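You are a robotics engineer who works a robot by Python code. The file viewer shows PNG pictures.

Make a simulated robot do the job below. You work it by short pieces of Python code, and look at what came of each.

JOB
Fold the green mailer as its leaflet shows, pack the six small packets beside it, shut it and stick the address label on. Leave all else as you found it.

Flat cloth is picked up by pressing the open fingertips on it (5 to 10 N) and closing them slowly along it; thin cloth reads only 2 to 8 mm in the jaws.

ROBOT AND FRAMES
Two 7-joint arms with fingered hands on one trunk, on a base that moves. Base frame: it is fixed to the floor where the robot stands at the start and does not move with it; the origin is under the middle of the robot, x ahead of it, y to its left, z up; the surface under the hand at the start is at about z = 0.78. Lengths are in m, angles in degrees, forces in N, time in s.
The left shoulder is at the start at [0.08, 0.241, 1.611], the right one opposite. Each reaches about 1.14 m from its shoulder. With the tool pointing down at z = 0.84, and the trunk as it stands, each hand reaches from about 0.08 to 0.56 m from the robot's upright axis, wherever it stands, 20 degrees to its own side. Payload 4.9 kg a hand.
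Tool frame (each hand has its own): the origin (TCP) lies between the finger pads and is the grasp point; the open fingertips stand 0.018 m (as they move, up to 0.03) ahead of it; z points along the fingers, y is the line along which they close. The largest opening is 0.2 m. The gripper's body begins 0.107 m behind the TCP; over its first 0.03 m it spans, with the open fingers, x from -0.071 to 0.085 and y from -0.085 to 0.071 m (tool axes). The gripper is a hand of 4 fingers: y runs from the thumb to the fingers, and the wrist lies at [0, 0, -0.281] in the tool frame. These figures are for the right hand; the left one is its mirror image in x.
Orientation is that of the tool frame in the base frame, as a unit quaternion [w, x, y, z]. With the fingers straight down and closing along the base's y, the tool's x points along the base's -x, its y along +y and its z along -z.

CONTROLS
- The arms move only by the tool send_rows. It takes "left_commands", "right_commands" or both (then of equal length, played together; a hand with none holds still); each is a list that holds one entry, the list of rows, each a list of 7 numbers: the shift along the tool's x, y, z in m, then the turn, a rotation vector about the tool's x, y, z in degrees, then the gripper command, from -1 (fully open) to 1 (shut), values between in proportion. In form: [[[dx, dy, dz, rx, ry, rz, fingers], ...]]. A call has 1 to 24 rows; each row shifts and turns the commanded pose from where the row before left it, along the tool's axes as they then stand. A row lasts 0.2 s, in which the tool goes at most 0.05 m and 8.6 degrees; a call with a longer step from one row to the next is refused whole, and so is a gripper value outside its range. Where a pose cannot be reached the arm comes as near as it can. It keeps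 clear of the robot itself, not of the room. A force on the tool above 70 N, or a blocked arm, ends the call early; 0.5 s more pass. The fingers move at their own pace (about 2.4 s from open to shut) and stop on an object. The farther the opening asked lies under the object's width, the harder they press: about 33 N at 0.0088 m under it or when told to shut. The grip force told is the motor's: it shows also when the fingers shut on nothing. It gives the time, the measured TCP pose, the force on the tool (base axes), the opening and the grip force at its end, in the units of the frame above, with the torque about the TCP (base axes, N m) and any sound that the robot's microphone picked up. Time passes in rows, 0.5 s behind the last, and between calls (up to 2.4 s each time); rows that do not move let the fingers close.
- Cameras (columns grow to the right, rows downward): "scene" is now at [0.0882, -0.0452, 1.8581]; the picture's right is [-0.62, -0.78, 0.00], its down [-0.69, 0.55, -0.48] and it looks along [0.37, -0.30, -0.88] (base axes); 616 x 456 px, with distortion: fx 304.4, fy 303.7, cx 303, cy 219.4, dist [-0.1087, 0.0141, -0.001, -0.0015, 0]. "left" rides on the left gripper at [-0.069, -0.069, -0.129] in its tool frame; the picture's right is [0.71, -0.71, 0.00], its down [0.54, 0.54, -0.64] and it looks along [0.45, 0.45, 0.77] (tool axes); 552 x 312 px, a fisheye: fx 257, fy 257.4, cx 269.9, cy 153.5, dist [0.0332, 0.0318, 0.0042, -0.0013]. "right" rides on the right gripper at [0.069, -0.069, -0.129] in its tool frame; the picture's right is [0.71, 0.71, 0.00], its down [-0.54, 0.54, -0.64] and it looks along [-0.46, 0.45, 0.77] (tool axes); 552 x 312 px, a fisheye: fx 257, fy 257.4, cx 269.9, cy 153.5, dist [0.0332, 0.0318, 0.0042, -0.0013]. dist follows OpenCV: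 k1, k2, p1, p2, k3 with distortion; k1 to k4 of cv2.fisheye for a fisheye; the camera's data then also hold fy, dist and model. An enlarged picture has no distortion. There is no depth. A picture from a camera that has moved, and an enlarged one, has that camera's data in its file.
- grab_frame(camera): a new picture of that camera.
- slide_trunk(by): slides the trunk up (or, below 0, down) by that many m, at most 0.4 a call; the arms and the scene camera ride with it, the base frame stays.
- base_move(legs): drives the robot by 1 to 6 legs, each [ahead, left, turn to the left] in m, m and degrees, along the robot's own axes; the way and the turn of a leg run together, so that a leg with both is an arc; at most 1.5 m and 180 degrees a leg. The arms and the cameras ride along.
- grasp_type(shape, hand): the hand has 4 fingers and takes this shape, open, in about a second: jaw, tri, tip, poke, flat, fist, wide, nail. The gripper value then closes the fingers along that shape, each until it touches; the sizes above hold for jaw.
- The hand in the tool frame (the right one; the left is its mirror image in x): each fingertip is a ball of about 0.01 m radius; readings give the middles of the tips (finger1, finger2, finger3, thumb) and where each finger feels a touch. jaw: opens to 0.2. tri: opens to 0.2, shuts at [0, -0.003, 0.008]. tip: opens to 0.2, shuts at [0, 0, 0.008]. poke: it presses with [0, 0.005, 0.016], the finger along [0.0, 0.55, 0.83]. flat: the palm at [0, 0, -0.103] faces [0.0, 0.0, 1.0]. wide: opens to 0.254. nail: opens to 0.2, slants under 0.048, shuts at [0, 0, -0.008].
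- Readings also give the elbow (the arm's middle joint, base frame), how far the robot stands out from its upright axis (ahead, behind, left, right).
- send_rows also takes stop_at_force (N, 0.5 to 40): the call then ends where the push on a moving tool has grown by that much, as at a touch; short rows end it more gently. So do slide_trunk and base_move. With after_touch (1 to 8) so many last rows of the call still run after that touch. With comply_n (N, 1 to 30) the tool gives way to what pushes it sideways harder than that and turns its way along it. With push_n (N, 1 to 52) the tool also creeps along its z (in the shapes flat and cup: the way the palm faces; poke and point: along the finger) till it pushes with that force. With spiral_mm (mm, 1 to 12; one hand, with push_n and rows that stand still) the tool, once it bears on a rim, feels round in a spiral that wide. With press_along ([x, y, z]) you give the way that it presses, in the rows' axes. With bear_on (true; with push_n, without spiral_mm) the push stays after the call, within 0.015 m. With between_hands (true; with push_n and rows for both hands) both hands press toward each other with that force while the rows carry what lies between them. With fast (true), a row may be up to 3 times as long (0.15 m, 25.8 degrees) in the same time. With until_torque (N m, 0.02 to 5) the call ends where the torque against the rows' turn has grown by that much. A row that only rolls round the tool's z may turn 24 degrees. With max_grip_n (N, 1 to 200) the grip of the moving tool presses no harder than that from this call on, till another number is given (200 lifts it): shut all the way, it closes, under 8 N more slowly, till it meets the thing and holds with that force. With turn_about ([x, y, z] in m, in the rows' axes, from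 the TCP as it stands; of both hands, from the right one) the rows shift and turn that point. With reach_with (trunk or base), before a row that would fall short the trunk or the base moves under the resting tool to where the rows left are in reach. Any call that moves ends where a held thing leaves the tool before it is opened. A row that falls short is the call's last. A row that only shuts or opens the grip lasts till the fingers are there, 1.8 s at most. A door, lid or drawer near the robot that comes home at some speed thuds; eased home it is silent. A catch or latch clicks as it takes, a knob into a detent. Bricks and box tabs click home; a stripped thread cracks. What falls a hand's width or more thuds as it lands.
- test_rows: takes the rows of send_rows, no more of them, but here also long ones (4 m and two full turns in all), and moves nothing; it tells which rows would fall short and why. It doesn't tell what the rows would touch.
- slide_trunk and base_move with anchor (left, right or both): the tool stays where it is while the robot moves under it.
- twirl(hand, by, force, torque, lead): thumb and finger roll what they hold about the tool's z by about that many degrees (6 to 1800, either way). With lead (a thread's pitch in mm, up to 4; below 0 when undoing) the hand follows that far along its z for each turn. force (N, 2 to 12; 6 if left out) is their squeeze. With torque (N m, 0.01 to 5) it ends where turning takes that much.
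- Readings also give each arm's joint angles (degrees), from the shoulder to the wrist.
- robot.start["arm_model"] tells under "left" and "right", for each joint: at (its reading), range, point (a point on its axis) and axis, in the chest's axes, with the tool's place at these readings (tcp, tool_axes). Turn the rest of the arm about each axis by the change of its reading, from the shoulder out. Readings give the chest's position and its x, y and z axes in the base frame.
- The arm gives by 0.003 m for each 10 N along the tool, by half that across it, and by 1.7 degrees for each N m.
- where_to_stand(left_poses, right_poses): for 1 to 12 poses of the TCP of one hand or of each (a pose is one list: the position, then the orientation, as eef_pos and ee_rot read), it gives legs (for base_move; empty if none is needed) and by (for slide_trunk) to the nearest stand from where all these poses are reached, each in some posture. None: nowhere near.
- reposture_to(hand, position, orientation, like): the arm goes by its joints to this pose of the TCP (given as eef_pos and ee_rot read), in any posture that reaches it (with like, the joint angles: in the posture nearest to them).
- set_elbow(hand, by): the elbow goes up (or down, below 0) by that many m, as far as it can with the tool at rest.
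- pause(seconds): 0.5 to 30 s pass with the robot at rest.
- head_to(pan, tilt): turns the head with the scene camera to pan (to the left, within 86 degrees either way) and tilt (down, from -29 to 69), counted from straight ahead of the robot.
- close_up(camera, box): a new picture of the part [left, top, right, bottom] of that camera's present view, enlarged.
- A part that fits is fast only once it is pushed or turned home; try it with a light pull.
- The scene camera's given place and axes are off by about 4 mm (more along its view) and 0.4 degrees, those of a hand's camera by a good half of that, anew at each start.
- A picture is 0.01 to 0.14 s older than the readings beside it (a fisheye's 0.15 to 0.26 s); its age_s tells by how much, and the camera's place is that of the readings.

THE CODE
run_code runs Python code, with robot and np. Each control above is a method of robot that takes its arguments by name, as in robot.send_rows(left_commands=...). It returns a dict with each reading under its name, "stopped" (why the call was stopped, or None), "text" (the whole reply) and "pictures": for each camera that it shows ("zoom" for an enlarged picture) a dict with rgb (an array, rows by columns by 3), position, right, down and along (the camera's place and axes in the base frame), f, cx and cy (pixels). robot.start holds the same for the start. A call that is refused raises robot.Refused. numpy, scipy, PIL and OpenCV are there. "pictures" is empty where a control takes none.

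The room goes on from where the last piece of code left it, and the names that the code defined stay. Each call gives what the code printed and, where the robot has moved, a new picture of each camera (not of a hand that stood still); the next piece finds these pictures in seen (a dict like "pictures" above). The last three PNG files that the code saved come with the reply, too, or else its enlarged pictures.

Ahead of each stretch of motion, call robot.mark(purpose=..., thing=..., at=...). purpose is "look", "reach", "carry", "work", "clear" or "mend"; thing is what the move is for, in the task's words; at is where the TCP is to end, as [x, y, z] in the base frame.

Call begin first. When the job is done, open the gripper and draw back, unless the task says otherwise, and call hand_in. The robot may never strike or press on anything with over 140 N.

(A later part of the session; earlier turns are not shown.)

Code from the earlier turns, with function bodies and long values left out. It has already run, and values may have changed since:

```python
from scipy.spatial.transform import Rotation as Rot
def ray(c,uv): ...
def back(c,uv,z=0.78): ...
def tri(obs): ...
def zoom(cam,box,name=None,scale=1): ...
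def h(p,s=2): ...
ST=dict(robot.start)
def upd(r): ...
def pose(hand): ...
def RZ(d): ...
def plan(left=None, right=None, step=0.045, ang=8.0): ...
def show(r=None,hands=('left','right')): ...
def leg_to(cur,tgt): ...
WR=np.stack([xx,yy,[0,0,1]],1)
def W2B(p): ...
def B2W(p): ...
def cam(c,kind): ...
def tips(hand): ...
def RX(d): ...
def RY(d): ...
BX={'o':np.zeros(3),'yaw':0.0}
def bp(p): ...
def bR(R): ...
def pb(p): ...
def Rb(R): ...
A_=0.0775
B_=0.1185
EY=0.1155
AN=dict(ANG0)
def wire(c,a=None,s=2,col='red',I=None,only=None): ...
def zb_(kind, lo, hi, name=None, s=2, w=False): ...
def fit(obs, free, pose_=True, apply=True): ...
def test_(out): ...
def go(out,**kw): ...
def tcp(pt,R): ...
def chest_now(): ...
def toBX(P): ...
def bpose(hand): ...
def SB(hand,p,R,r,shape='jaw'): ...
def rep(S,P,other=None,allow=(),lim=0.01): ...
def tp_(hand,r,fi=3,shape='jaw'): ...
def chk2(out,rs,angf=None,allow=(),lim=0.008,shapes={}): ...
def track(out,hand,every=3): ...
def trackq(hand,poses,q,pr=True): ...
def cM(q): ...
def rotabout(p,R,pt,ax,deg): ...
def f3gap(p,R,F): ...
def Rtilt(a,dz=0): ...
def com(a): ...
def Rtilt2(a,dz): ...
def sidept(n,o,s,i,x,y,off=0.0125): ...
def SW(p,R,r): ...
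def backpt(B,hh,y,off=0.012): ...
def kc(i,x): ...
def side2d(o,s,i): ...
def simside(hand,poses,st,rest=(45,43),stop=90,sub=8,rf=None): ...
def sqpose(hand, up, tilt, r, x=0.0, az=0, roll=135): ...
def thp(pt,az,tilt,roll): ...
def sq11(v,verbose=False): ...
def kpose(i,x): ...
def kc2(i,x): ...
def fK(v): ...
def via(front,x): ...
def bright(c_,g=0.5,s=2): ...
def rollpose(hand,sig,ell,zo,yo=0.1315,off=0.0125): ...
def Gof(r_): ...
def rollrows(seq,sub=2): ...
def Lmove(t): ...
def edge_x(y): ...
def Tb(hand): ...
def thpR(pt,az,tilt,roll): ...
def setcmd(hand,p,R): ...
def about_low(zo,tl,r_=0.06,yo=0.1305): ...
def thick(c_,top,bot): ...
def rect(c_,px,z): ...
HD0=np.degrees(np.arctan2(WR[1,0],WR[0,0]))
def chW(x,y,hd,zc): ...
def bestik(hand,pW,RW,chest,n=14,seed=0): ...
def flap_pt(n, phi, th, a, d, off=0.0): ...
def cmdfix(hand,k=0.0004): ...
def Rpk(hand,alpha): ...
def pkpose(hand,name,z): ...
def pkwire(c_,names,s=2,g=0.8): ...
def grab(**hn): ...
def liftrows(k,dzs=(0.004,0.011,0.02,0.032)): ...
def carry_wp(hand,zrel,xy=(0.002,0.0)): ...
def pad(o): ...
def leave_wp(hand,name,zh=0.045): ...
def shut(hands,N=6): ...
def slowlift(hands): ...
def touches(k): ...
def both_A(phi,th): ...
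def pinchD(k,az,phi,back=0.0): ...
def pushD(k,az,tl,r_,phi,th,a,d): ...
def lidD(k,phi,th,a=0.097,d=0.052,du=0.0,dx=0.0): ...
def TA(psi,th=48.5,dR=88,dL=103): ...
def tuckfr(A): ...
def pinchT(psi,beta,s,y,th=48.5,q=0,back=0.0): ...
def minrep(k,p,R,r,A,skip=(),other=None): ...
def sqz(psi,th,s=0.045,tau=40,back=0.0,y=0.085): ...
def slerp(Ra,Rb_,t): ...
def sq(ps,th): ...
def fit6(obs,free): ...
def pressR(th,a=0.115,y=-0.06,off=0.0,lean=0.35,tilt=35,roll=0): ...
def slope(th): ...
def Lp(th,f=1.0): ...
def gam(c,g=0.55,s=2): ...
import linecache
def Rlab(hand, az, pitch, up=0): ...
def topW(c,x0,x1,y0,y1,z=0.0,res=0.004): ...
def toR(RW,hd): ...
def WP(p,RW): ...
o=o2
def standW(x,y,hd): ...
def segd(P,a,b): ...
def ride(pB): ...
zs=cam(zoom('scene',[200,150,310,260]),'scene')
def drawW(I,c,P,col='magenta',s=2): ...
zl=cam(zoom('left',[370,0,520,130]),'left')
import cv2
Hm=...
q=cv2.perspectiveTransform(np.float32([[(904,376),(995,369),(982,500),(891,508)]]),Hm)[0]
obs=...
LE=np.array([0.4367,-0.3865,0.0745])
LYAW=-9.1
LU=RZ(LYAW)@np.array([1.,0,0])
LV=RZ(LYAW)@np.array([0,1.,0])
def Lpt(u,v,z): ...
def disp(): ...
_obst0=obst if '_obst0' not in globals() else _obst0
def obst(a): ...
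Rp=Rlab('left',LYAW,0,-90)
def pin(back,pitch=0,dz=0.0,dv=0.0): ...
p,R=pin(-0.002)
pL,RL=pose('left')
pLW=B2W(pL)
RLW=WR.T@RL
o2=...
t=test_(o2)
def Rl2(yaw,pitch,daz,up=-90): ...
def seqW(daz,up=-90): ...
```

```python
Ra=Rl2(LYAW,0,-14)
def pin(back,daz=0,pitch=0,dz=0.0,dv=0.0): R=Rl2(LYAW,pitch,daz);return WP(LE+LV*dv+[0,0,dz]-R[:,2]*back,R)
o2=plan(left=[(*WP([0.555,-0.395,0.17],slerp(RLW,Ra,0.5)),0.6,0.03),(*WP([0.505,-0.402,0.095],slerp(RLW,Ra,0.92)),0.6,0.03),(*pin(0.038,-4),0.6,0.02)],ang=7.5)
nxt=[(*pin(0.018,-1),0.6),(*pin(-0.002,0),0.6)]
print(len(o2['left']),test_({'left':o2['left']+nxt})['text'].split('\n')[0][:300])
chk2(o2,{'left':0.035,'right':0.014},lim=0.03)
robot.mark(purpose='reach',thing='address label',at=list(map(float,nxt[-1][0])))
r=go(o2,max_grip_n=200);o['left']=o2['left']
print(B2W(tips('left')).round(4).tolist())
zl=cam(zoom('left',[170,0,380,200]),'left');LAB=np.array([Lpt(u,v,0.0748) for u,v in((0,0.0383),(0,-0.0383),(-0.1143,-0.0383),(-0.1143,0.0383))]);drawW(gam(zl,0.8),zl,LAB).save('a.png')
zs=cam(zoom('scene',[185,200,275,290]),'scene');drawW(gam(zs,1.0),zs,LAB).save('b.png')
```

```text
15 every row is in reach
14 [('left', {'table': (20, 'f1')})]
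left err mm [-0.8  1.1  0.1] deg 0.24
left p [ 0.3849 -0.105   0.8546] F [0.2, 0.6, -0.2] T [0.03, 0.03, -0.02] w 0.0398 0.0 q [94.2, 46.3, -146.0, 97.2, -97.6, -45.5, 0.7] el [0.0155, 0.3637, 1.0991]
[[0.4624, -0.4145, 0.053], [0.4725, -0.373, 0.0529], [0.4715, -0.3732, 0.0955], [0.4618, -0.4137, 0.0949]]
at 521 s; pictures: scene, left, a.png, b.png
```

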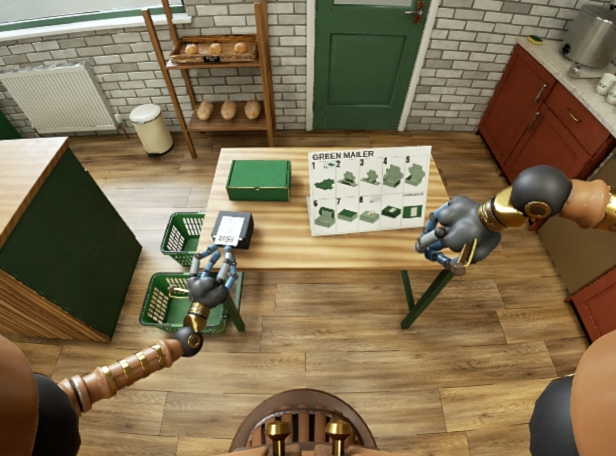

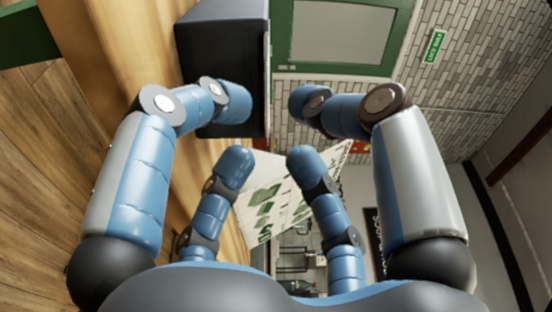

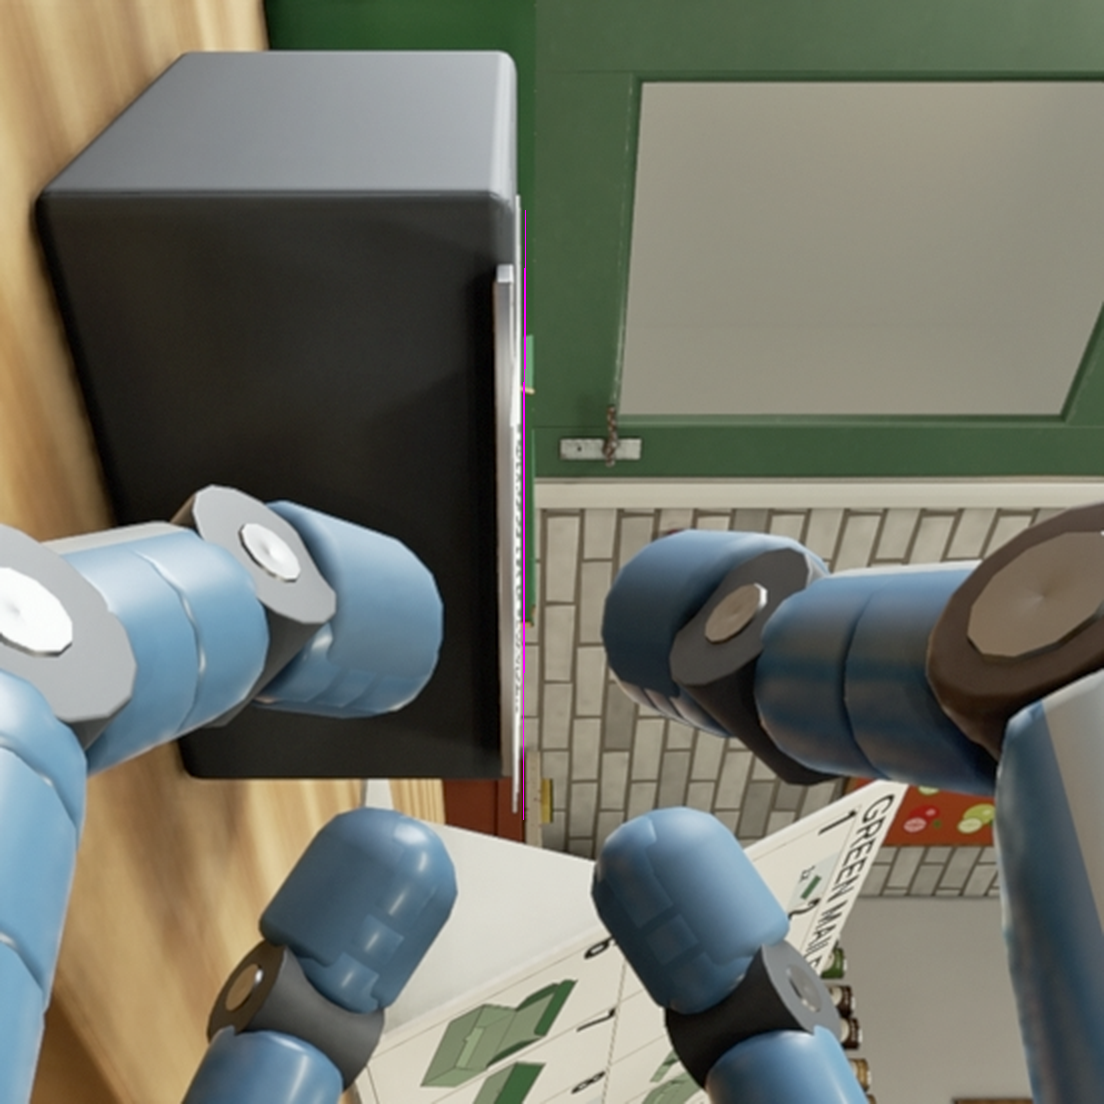

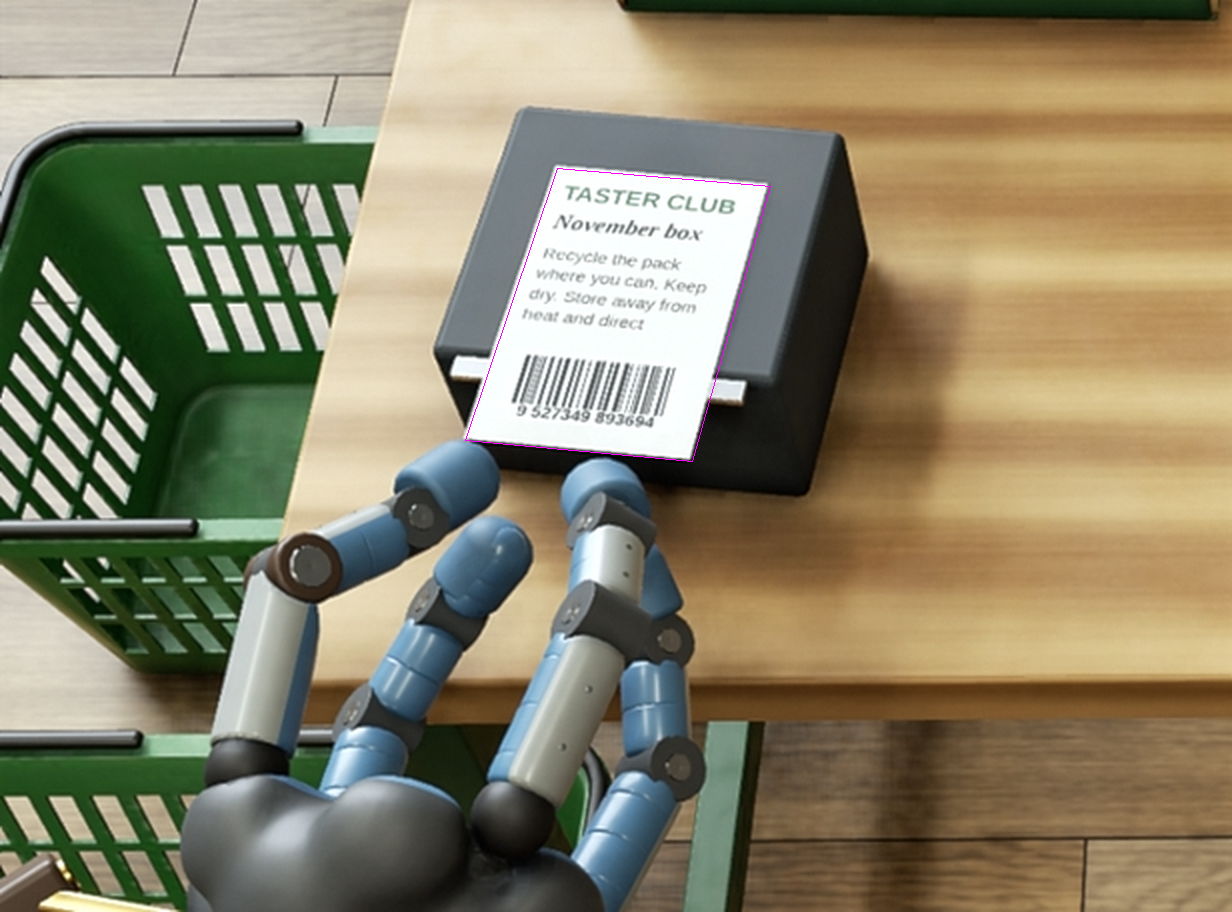

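```python
setcmd('left',*o['left'][-1][:2])
pp=pin(-0.003,0,dz=-0.0008)
o2=plan(left=[(*pin(0.014,-1,dz=-0.0008),0.6,0.025),(*pp,0.68,0.009)]);o2['left']+=[(*pp,1.0)]*3
r=go(o2);o['left']=o2['left']
T=B2W(tips('left'));print(T.round(4).tolist(),((T-LE)@LU).round(4),((T-LE)@LV).round(4),ST['left_fingertips'])
zl=cam(zoom('left',[200,40,350,190]),'left');gam(zl,0.8).save('a.png')
zs=cam(zoom('scene',[195,200,275,280]),'scene');drawW(gam(zs,1.0),zs,LAB).save('b.png')
```

```text
left err mm [0.8 0.3 1.5] deg 0.2
left p [ 0.4206 -0.1285  0.8552] F [3.6, -1.5, 1.5] T [0.01, -0.02, -0.01] w 0.0039 33.2 q [89.0, 42.5, -140.7, 93.9, -91.4, -47.0, -4.6] el [0.0337, 0.3307, 1.0824]
  > left_touch: [[-0.0056, -0.0011, 0.0073], [0.0017, 0.0055, 0.0074], [0.0047, 0.0012, 0.0066], [-0.0009, -0.0044, 0.0071]]
[[0.425, -0.3929, 0.0679], [0.4276, -0.3782, 0.0679], [0.4277, -0.3779, 0.0816], [0.4255, -0.3916, 0.0812]] [-0.0105 -0.0103 -0.0103 -0.0102] [-0.0081  0.0068  0.007  -0.0068] [[-0.0105, -0.0001, 0.007], [0.0001, 0.0104, 0.0068], [0.0099, 0.0009, 0.0068], [-0.0001, -0.0086, 0.0067]]
at 524 s; pictures: scene, left, a.png, b.png
```

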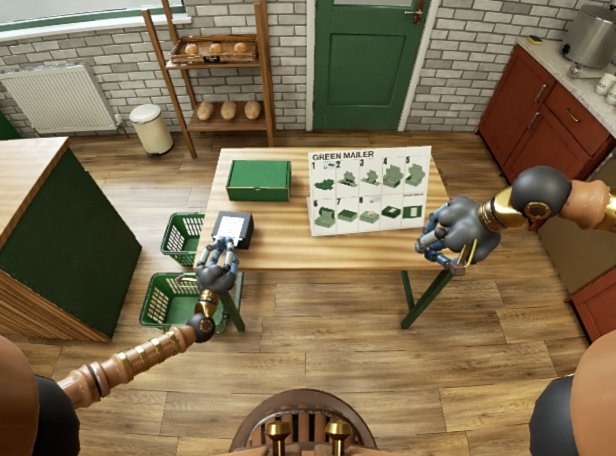

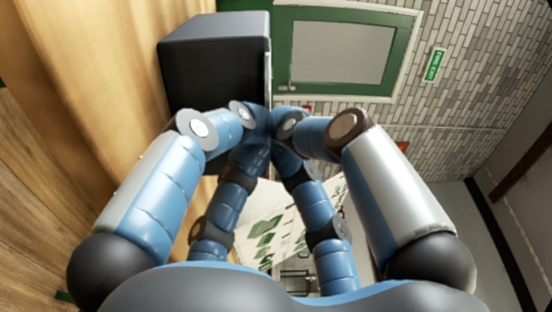

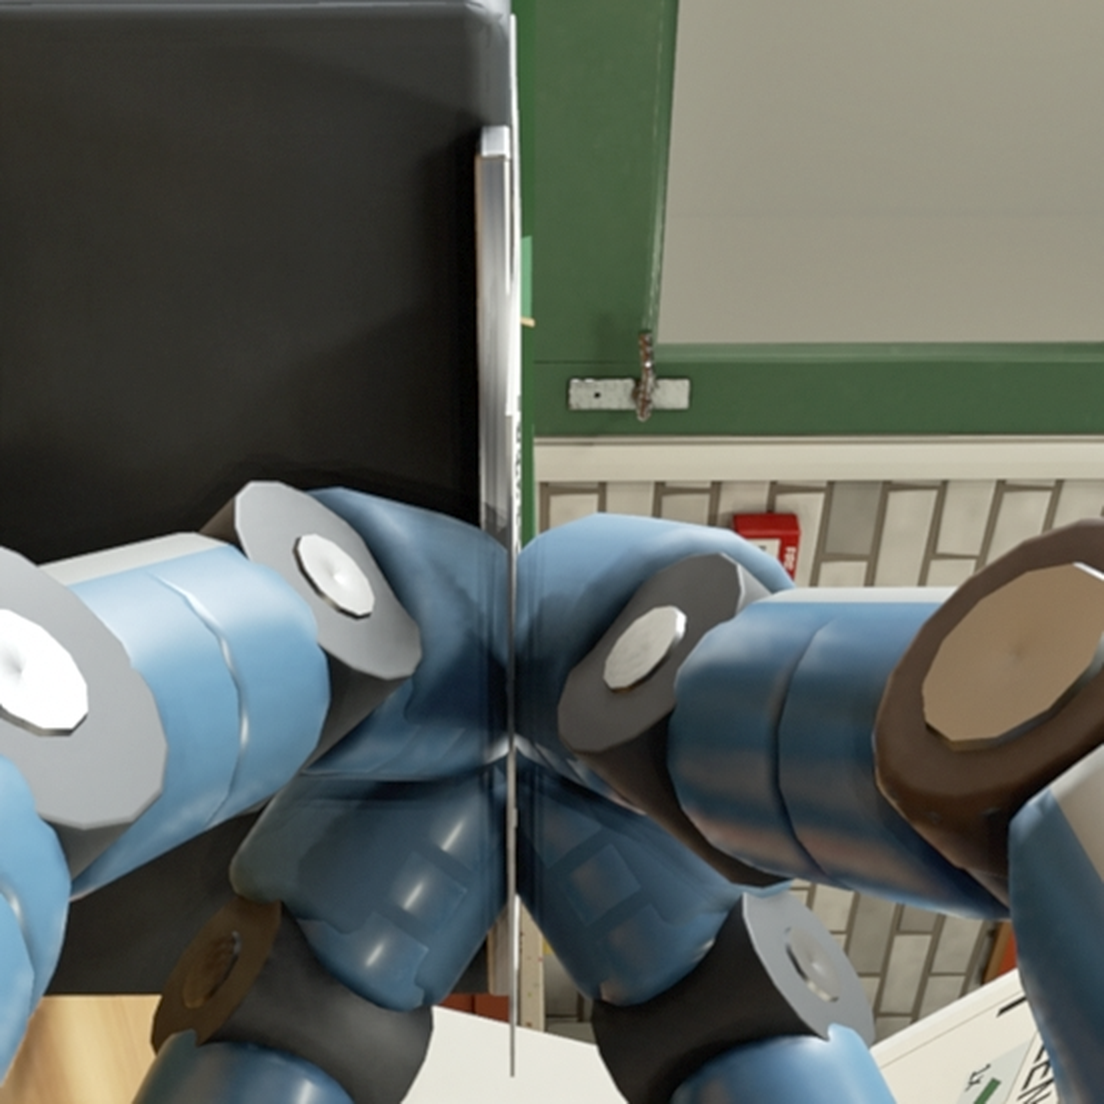

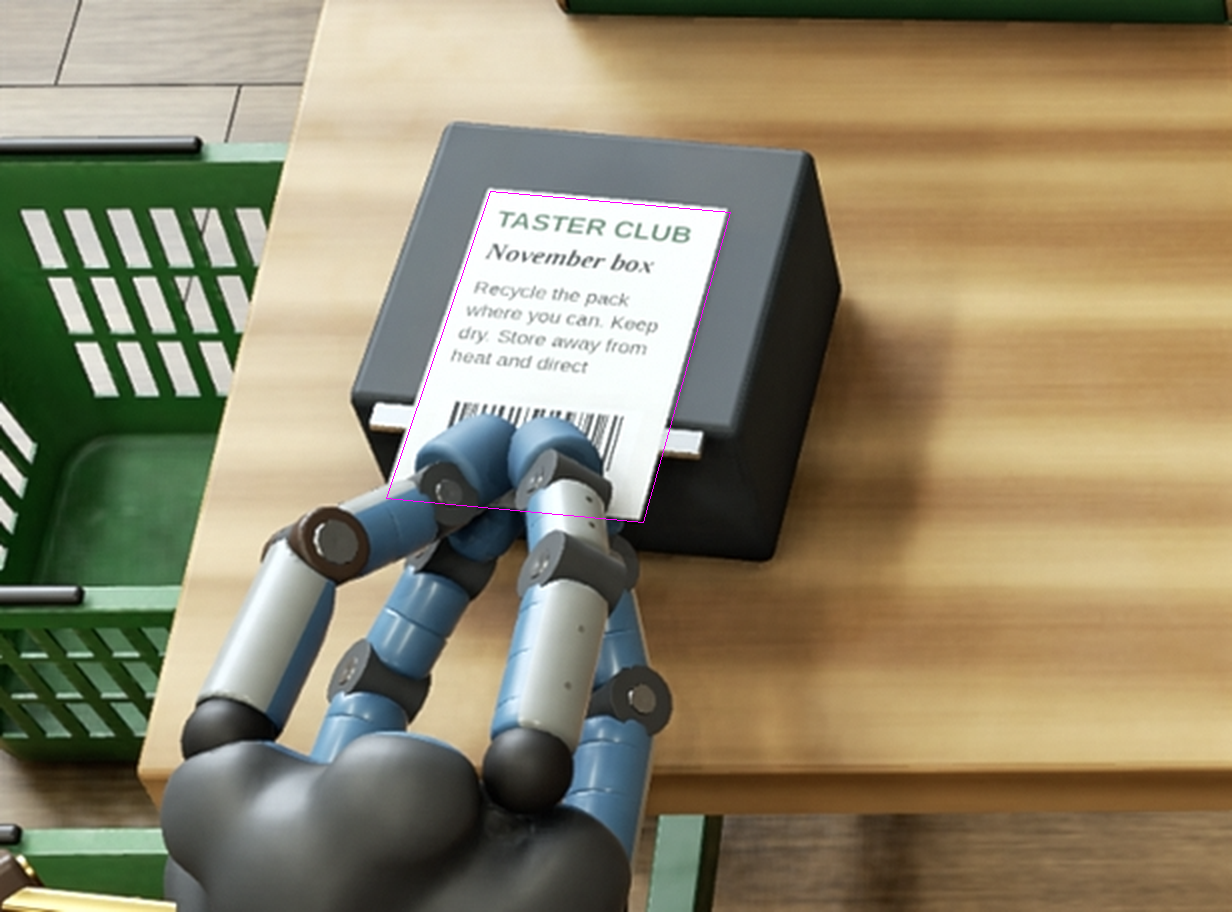

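```python
setcmd('left',*o['left'][-1][:2])
C0=LE-LU*0.010+[0,0,-0.0008]
def peel(l,a,pitch=None):
    R=Rl2(LYAW,a if pitch is None else pitch,0);C=C0-LU*(l*(1-np.cos(np.radians(a)))+0.0005)+[0,0,l*np.sin(np.radians(a))]
    return WP(C-R[:,2]*0.007,R)
o2={'left':[(*peel(l,a),1.0) for l,a in((0.02,7),(0.024,14),(0.03,21),(0.038,28),(0.046,34))]}
robot.mark(purpose='work',thing='address label (peel off the dispenser)',at=list(map(float,peel(0.11,40)[0])))
r=go(o2,stop_at_force=9);o['left']=o2['left']
print(B2W(tips('left')).round(4).tolist(),WR.T@np.array(ST['left_force']))
zl=cam(zoom('left',[170,0,380,200]),'left');gam(zl,0.8).save('a.png')
zs=cam(zoom('scene',[195,195,275,275]),'scene');drawW(gam(zs,1.0),zs,LAB).save('b.png')
```

```text
left err mm [1.5 2.7 0.5] deg 0.21
left p [ 0.4296 -0.1309  0.8838] F [1.1, 0.7, -0.2] T [0.02, -0.01, 0.02] w 0.0035 23.2 q [75.7, 60.9, -130.9, 116.3, -16.5, -49.8, -50.2] el [0.1511, 0.3693, 1.1931]
  > left_touch: [[-0.0044, -0.0001, 0.0069], [-0.0004, 0.0048, 0.0079], [0.0049, 0.0008, 0.007], [-0.0001, -0.0041, 0.0071]]
[[0.4213, -0.3934, 0.0936], [0.4235, -0.3799, 0.094], [0.4157, -0.3793, 0.1062], [0.4141, -0.3922, 0.1051]] [-0.7789 -1.0456 -0.2   ]
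at 526 s; pictures: scene, left, a.png, b.png
```

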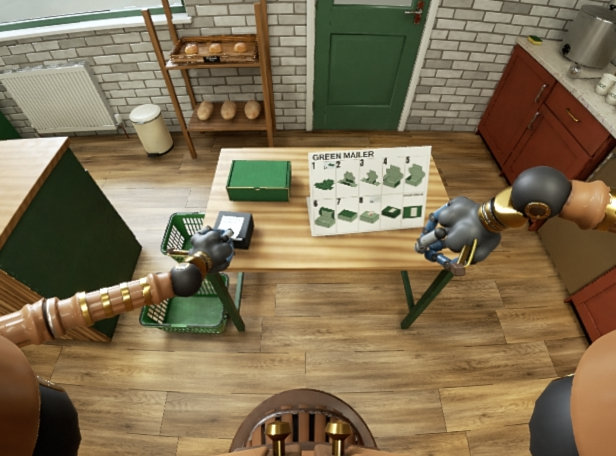

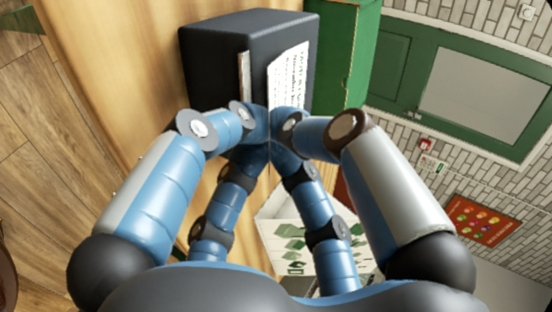

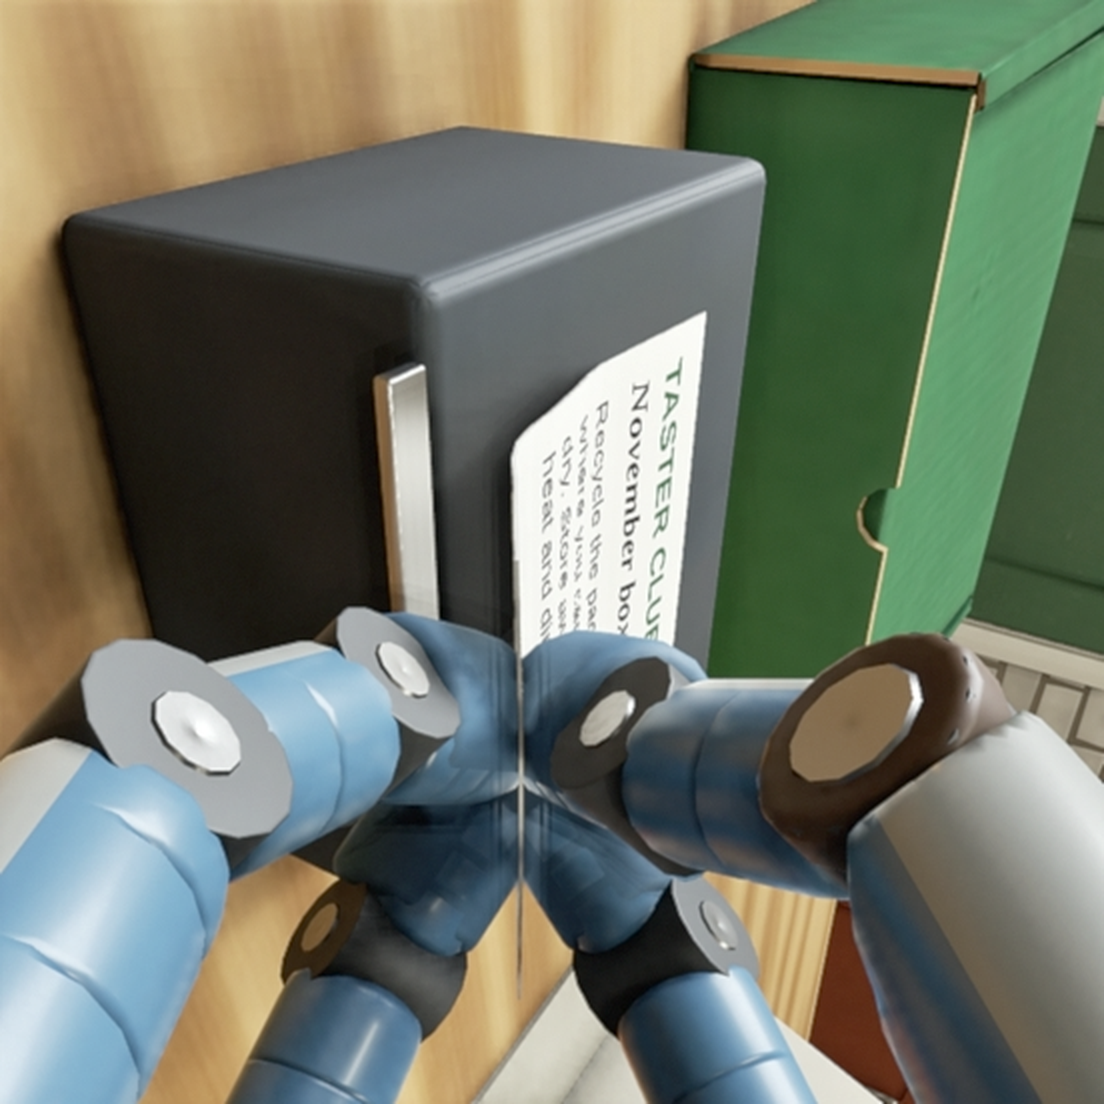

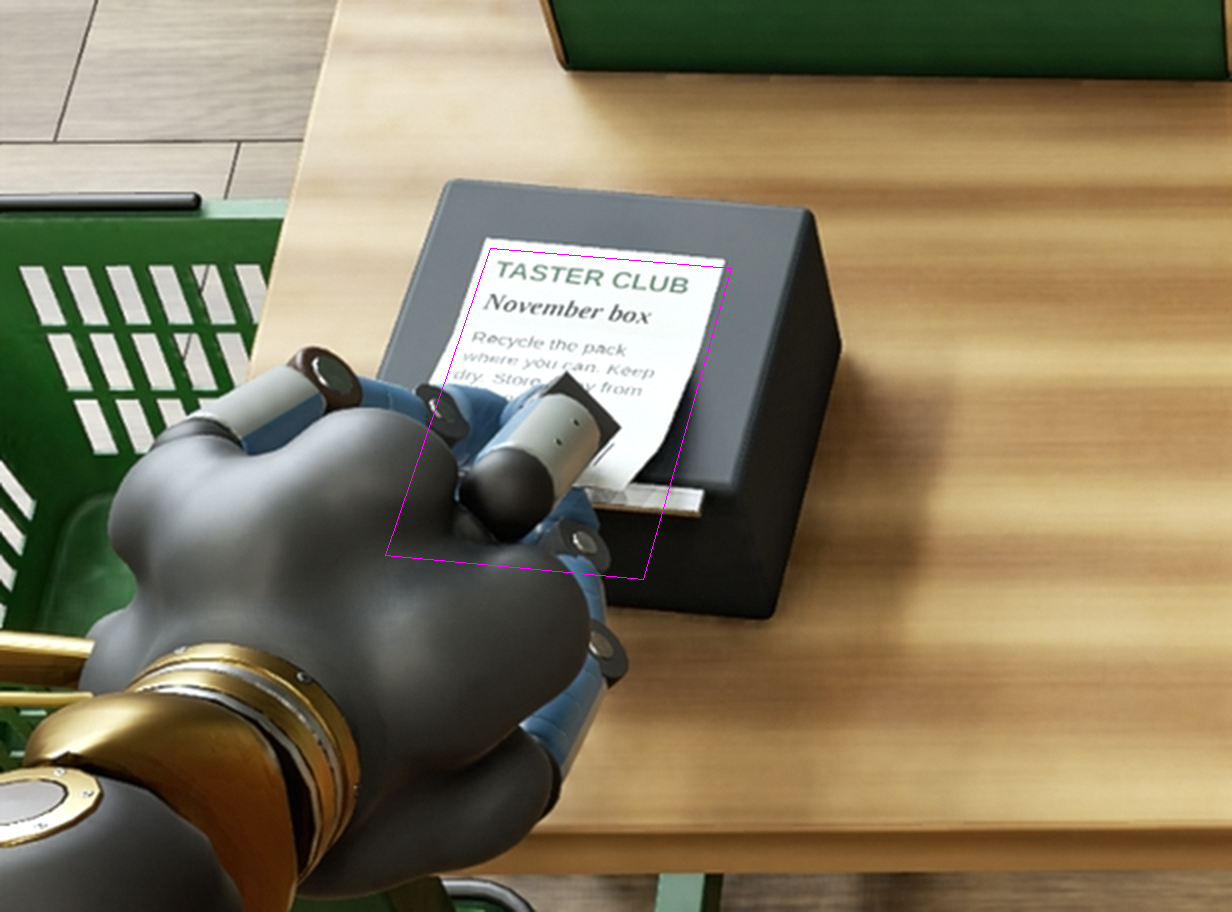

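```python
setcmd('left',*o['left'][-1][:2])
def hold_(C,yaw,pitch): R=Rl2(yaw,pitch,0);return WP(np.array(C,float)-R[:,2]*0.007,R)
o2=plan(left=[(*peel(0.07,36,34),1.0,0.014),(*peel(0.105,42,32),1.0,0.016),(*hold_([0.402,-0.365,0.168],-8,28),1.0,0.02)])
robot.mark(purpose='carry',thing='address label',at=list(map(float,hold_([0.165,-0.27,0.118],-4.5,22)[0])))
r=go(o2,stop_at_force=9);o['left']=o2['left']
print(B2W(tips('left')).round(4).tolist(),WR.T@np.array(ST['left_force']))
zl=cam(zoom('left',[170,0,380,200]),'left');gam(zl,0.8).save('a.png')
zs=cam(zoom('scene',[180,180,290,280]),'scene');gam(zs,1.0).save('b.png')
```

```text
left err mm [ 2.3  1.7 -0.7] deg 0.3
left p [ 0.4389 -0.155   0.9506] F [-0.7, -0.7, 0.1] T [-0.02, -0.01, -0.01] w 0.0041 23.0 q [75.2, 60.4, -127.1, 121.3, -18.6, -54.5, -51.2] el [0.1545, 0.3639, 1.1914]
  > left_touch: [[-0.0051, -0.0003, 0.0068], [0.0005, 0.0068, 0.0072], [0.0046, 0.0009, 0.0061], [0.0001, -0.0042, 0.007]]
[[0.4031, -0.3741, 0.1605], [0.4051, -0.3606, 0.161], [0.3988, -0.3596, 0.1732], [0.3971, -0.3732, 0.1727]] [0.4051 0.9033 0.1   ]
at 530 s; pictures: scene, left, a.png, b.png
```

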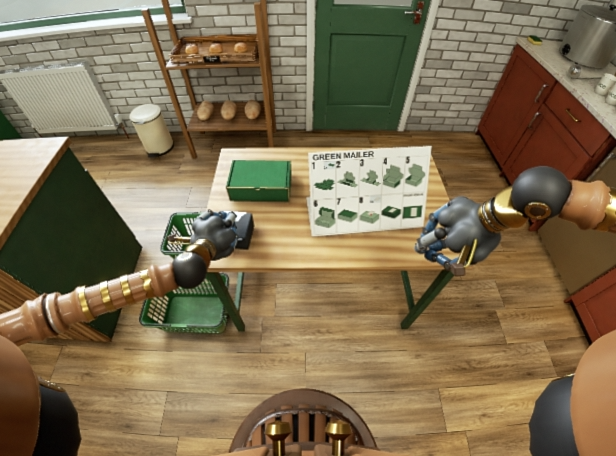

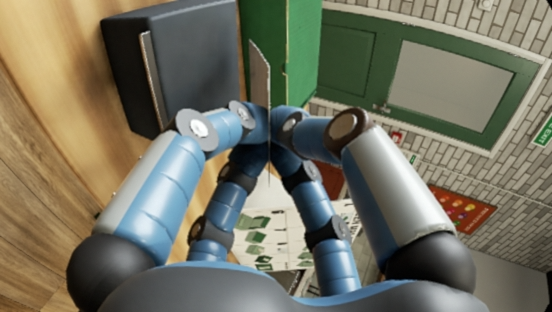

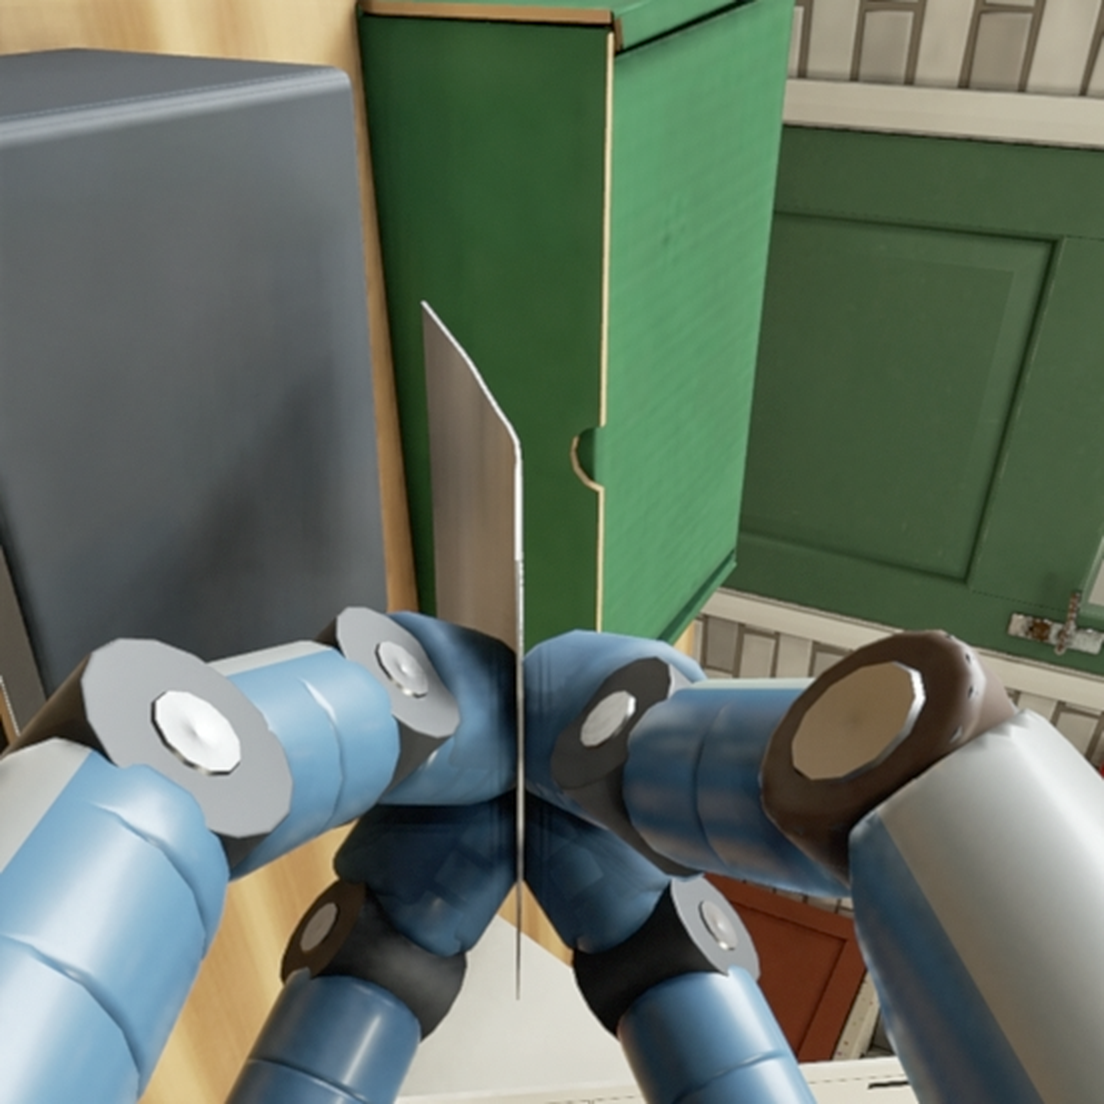

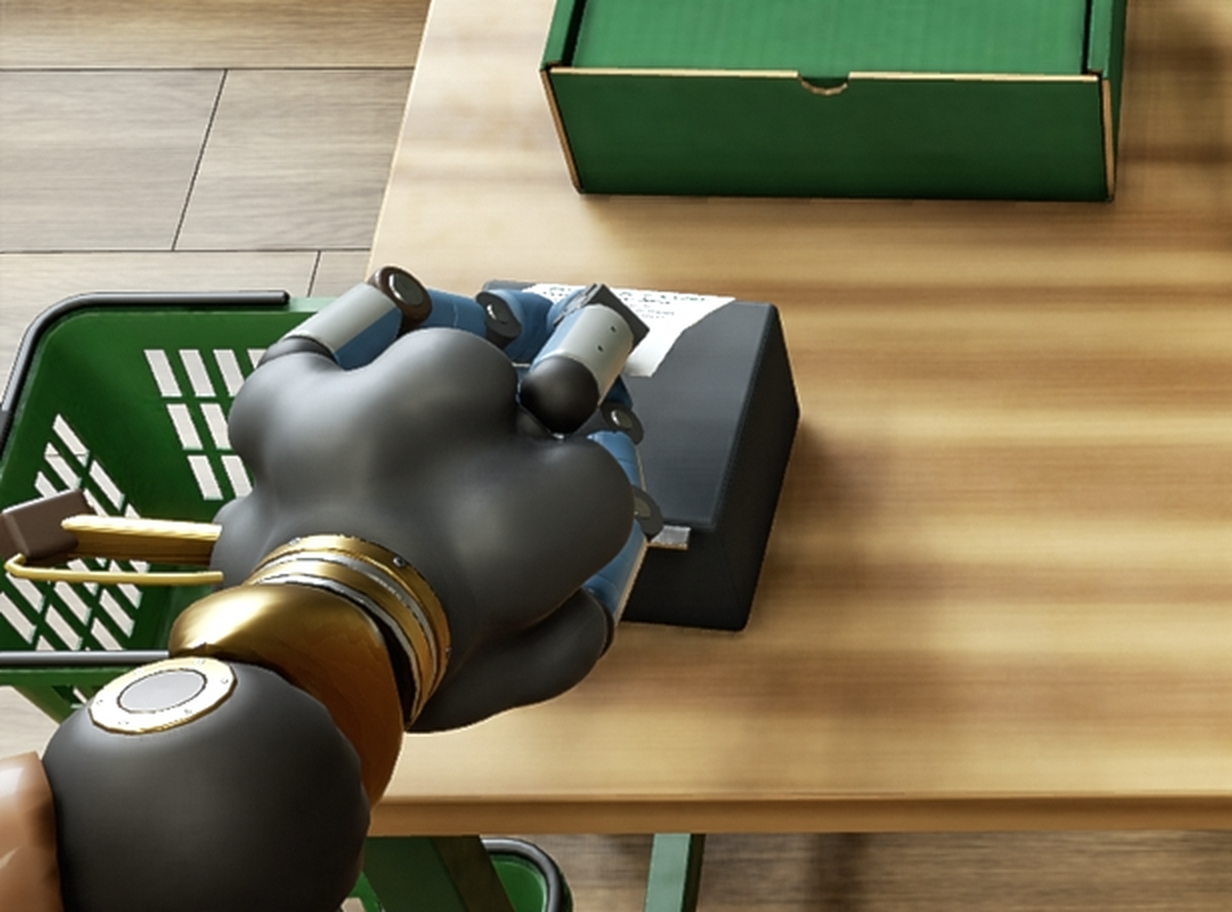

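```python
pL,RL=pose('left');Vb=WR@RZ(-8)@np.array([0,1.,0]);Ub=RL[:,2];Nb=np.cross(Ub,Vb);Nb*=np.sign(Nb[2])
for px in ((423,302),(468,362),(517,440),(520,560)):
    d=ray(zl,h(px))[0];t=((pL-Vb*0.0385-zl['position'])@Vb)/(d@Vb);P=zl['position']+d*t
    print(px,B2W(P).round(4),'along',round((P-pL)@Ub,4),'up',round((P-pL)@Nb,4))
p,e=tri([(zs,h((736,298))),(zl,h((440,770)))]) if False else (None,None)
AN.update(TA(90,91.5,90,90))
def lay(x,z,pitch,y=0.02): R=RZ(-BX['yaw'])@Rl2(BX['yaw'],pitch,0);return np.array([x,y,z])-R[:,2]*0.007,R
for pitch in (10,15,20,25,30):
    for x in (0.04,):
        for z in np.arange(0.095,0.14,0.001):
            g=rep(SB('left',*lay(x,z,pitch),0.011),obst(AN),lim=0.05)
            if min(v[0] for v in g.values())>=3: print(pitch,x,round(z,3),g);break
```

```text
(423, 302) [ 0.3226 -0.3954  0.1067] along 0.1 up -0.0193
(468, 362) [ 0.3491 -0.3991  0.132 ] along 0.0644 up -0.0094
(517, 440) [ 0.3756 -0.4028  0.1557] along 0.0296 up -0.0011
(520, 560) [ 0.4086 -0.4075  0.174 ] along -0.0083 up -0.0005
Traceback (most recent call last):
  File "code264", line 12, in obst
    P={k:v for k,v in _obst0(a).items() if k in('F','B','lid','oL','oR','table') or k.startswith('leaf')};P.update(disp());return P
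                      ~~~~~~^^^
  File "code82", line 24, in obst
    P=panels(a,0.0015);P['table']=toBX(TABLE)-[0,0,0.0015]
  File "code28", line 10, in panels
    MF=hinge([A_,0,hz],[0,-1,0],a['F']);MB=hinge([-A_,0,hz],[0,1,0],a['B'])
  File "code28", line 4, in hinge
    def hinge(pt,ax,deg): pt=np.array(pt,float);R=RA(ax,deg);return T(R,pt-R@pt)
                                                                    ~^^^^^^^^^^^
TypeError: 'numpy.ndarray' object is not callable
at 530 s; pictures: none, as the robot has not moved
```

```python
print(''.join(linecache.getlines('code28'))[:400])
def T(R,p): M=np.eye(4);M[:3,:3]=R;M[:3,3]=p;return M
for pitch in (10,15,20,25,30):
    for x in (0.04,):
        for z in np.arange(0.095,0.14,0.001):
            g=rep(SB('left',*lay(x,z,pitch),0.011),obst(AN),lim=0.05)
            if min(v[0] for v in g.values())>=3: print(pitch,x,round(z,3),g);break
```

```text
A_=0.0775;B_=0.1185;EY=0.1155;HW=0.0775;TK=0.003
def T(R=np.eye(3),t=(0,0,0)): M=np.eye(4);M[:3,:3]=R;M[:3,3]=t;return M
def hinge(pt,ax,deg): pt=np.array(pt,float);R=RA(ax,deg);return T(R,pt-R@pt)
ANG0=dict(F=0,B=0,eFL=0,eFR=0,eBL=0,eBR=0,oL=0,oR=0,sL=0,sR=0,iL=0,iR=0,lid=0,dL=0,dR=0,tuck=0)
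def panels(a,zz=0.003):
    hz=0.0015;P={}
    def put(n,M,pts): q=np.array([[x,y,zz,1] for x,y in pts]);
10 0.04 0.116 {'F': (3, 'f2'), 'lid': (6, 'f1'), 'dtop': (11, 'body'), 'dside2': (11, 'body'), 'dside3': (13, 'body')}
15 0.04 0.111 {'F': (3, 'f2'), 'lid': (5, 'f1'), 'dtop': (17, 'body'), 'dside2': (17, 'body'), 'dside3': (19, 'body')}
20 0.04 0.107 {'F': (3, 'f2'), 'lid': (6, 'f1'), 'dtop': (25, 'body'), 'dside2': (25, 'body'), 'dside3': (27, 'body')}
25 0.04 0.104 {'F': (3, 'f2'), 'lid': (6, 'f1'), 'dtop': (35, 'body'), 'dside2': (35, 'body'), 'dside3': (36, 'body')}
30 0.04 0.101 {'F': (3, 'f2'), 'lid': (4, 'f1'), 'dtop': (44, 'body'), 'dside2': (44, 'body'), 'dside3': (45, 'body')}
at 530 s; pictures: none, as the robot has not moved
```

```python
cur=list(ST['robot x, y, heading']);tg=standW(0.875,-0.22,-182.5);leg=leg_to(cur,tg);print(leg)
robot.mark(purpose='carry',thing='address label',at=list(map(float,bp([0.037,0.02,0.111]))))
r=upd(robot.base_move(legs=[leg]));print(r['stopped'],B2W([*r['robot x, y, heading'][:2],0.78]),r['robot x, y, heading'][2]-HD0);show(r)
print(bpose('left')[0],B2W(pose('right')[0]))
zs=zb_('scene',(-0.12,-0.2,0),(0.14,0.2,0.15));wire(zs,only=('F','B','lid','oL','oR')).save('a.png')
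```

```text
[0.21740763262638202, 0.06594845646557414, 0.25308462009503074]
None [ 0.8829 -0.2204  0.    ] -182.65308462009503
left p [ 0.6554 -0.1756  0.9503] F [0.2, -0.4, 0.0] T [-0.04, 0.0, 0.01] w 0.0038 22.8 q [75.2, 60.4, -127.1, 121.4, -18.7, -54.5, -51.1] el [0.367, 0.3423, 1.1918]
right p [ 0.2594 -0.5776  1.1103] F [-0.7, -0.3, 0.9] T [0.05, -0.02, -0.02] w 0.0092 0.1 q [85.6, 94.8, -102.9, 143.8, 76.7, -57.9, 48.8] el [-0.1938, -0.8079, 1.462]
  > left_touch: [[-0.0061, 0.0003, 0.0075], [0.0003, 0.0057, 0.0075], [0.0047, 0.0014, 0.0067], [0.0003, -0.0042, 0.0076]]
[ 0.0961 -0.1335  0.1703] [0.424  0.0905 0.3303]
at 532 s; pictures: scene, right, left, a.png
```

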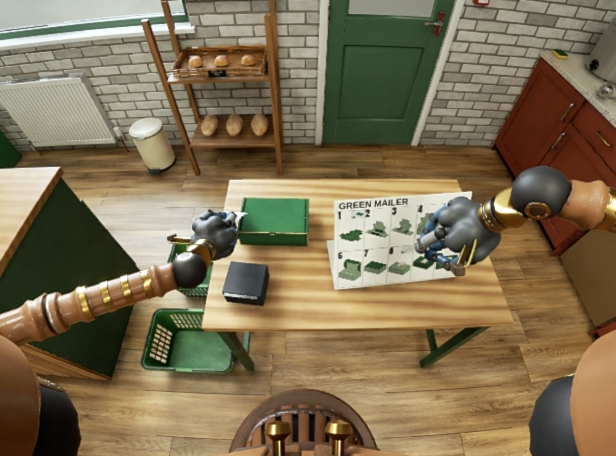

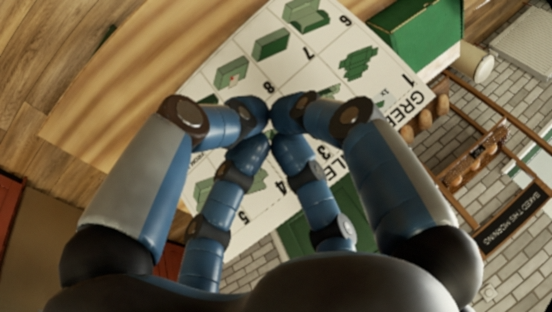

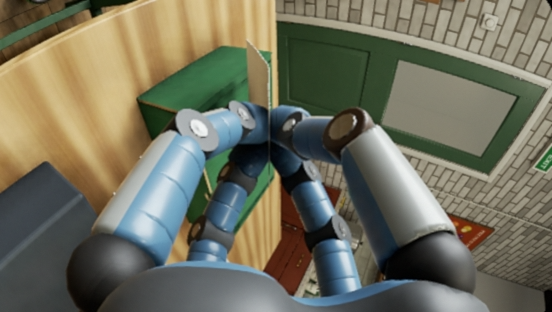

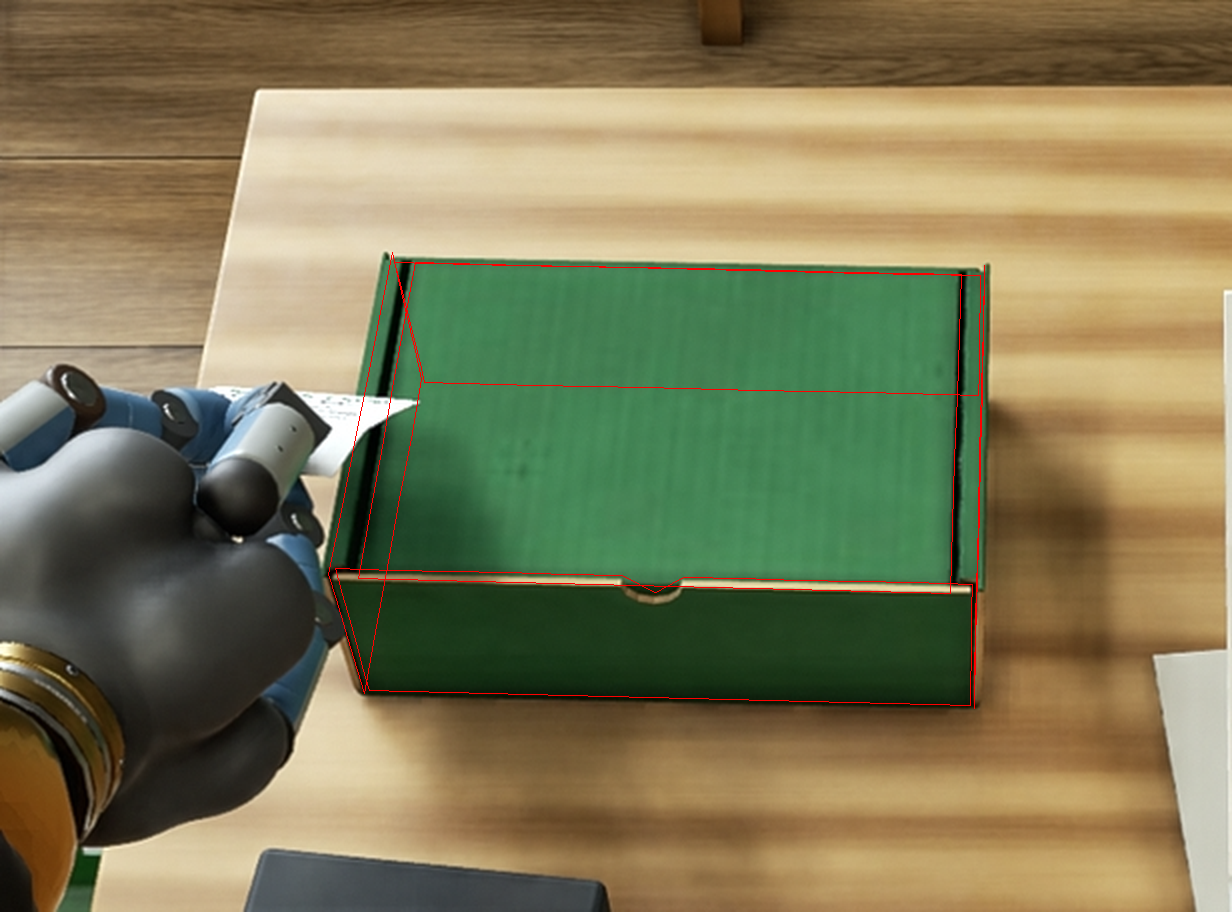

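```python
ch=chest_now();setcmd('left',*pose('left'))
pRb,RRb=bpose('right');print(RRb.round(2))
Rv=np.array([[0,-1.,0],[-1,0,0],[0,0,-1]]);print(np.linalg.det(Rv),np.degrees(Rot.from_matrix(RRb.T@Rv).magnitude()))
Rt_=RX(-12)@Rv   # wrist leaning to +y
print(Rt_[:,2])
def tack(x,z,y=0.02,R=Rt_,r_=0.012):
    Tt=np.array([tp_('right',r_,i) for i in range(4)])@R.T;c=Tt.mean(0);return np.array([x-c[0],y-c[1],z-Tt[:,2].min()+0.010]),R
pLb,RLb=bpose('left');pl1,Rl1=lay(0.031,0.147,18)
o2=plan(left=[(*tcp(pLb+(pl1-pLb)*0.55+[0,0,0.008],slerp(RLb,Rl1,0.7)),1.0,0.03),(*tcp(pl1+[0,-0.012,0.004],Rl1),1.0,0.03),(*tcp(pl1,Rl1),1.0,0.02)],
        right=[(W2B([0.24,-0.17,0.335]),bR(slerp(RRb,Rt_,0.6)),0.96,0.045),(*tcp(*tack(-0.035,0.20,0.05)),0.96,0.04),(*tcp(*tack(-0.04,0.135,0.025)),0.96,0.025)])
print(len(o2['left']));chk2(o2,{'left':0.011,'right':0.013},lim=0.035)
track(o2,'right',3);track(o2,'left',5)
nx={'left':o2['left']+[(*tcp(*lay(0.038,0.111,18)),1.0)]*2,'right':o2['right']+[(*tcp(*tack(-0.04,0.11)),0.96),(*tcp(*tack(-0.04,0.08)),0.96)]}
print(test_(nx)['text'].split('\n')[0])
print(rep(SB('right',*tack(-0.04,0.081),0.012),obst(AN),SB('left',*lay(0.038,0.111,18),0.011),lim=0.05))
```

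```text
[[ 0.26 -0.93 -0.25]
 [-0.95 -0.19 -0.27]
 [ 0.2   0.3  -0.93]]
1.0 25.024057662581754
[ 0.     -0.2079 -0.9781]
17
15 [('left', {'other': (28, 'f3')}), ('right', {'other': (28, 'th')})]
16 [('left', {'other': (16, 'f3')}), ('right', {'other': (16, 'th')})]
0 [  78.   94. -102.  141.   77.  -60.   54.] err 0.0 0.0 elbow [0.54 0.78 0.68]
3 [  58.   93. -100.  131.   79.  -64.   67.] err 0.0 0.0 elbow [0.4  0.71 0.67]
6 [ 41.  92. -98. 116.  84. -68.  71.] err 0.0 0.0 elbow [0.31 0.61 0.66]
9 [ 29.  88. -99.  97.  88. -68.  66.] err 0.0 0.0 elbow [0.27 0.53 0.63]
12 [ 18.  83. -99.  73.  91. -69.  56.] err 0.0 0.0 elbow [0.24 0.45 0.59]
15 [ 10.  78. -98.  58.  92. -67.  49.] err 0.0 0.0 elbow [0.24 0.38 0.55]
16 [  8.  76. -99.  54.  92. -66.  47.] err 0.0 0.0 elbow [0.25 0.36 0.54]
0 [  73.   59. -126.  120.  -20.  -56.  -51.] err 0.0 0.0 elbow [ 0.57 -0.47  0.4 ]
5 [  68.   51. -124.  116.  -27.  -60.  -51.] err 0.0 0.0 elbow [ 0.55 -0.42  0.36]
10 [  61.   45. -120.  110.  -33.  -62.  -50.] err 0.0 0.0 elbow [ 0.53 -0.37  0.32]
15 [  55.   41. -117.  105.  -36.  -63.  -49.] err 0.0 0.0 elbow [ 0.51 -0.34  0.3 ]
16 [  55.   41. -116.  105.  -36.  -63.  -49.] err 0.0 0.0 elbow [ 0.51 -0.33  0.3 ]
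every row is in reach
{'B': (14, 'f2'), 'lid': (-1, 'f3'), 'oL': (48, 'f3'), 'other': (9, 'th')}
at 532 s; pictures: scene
```

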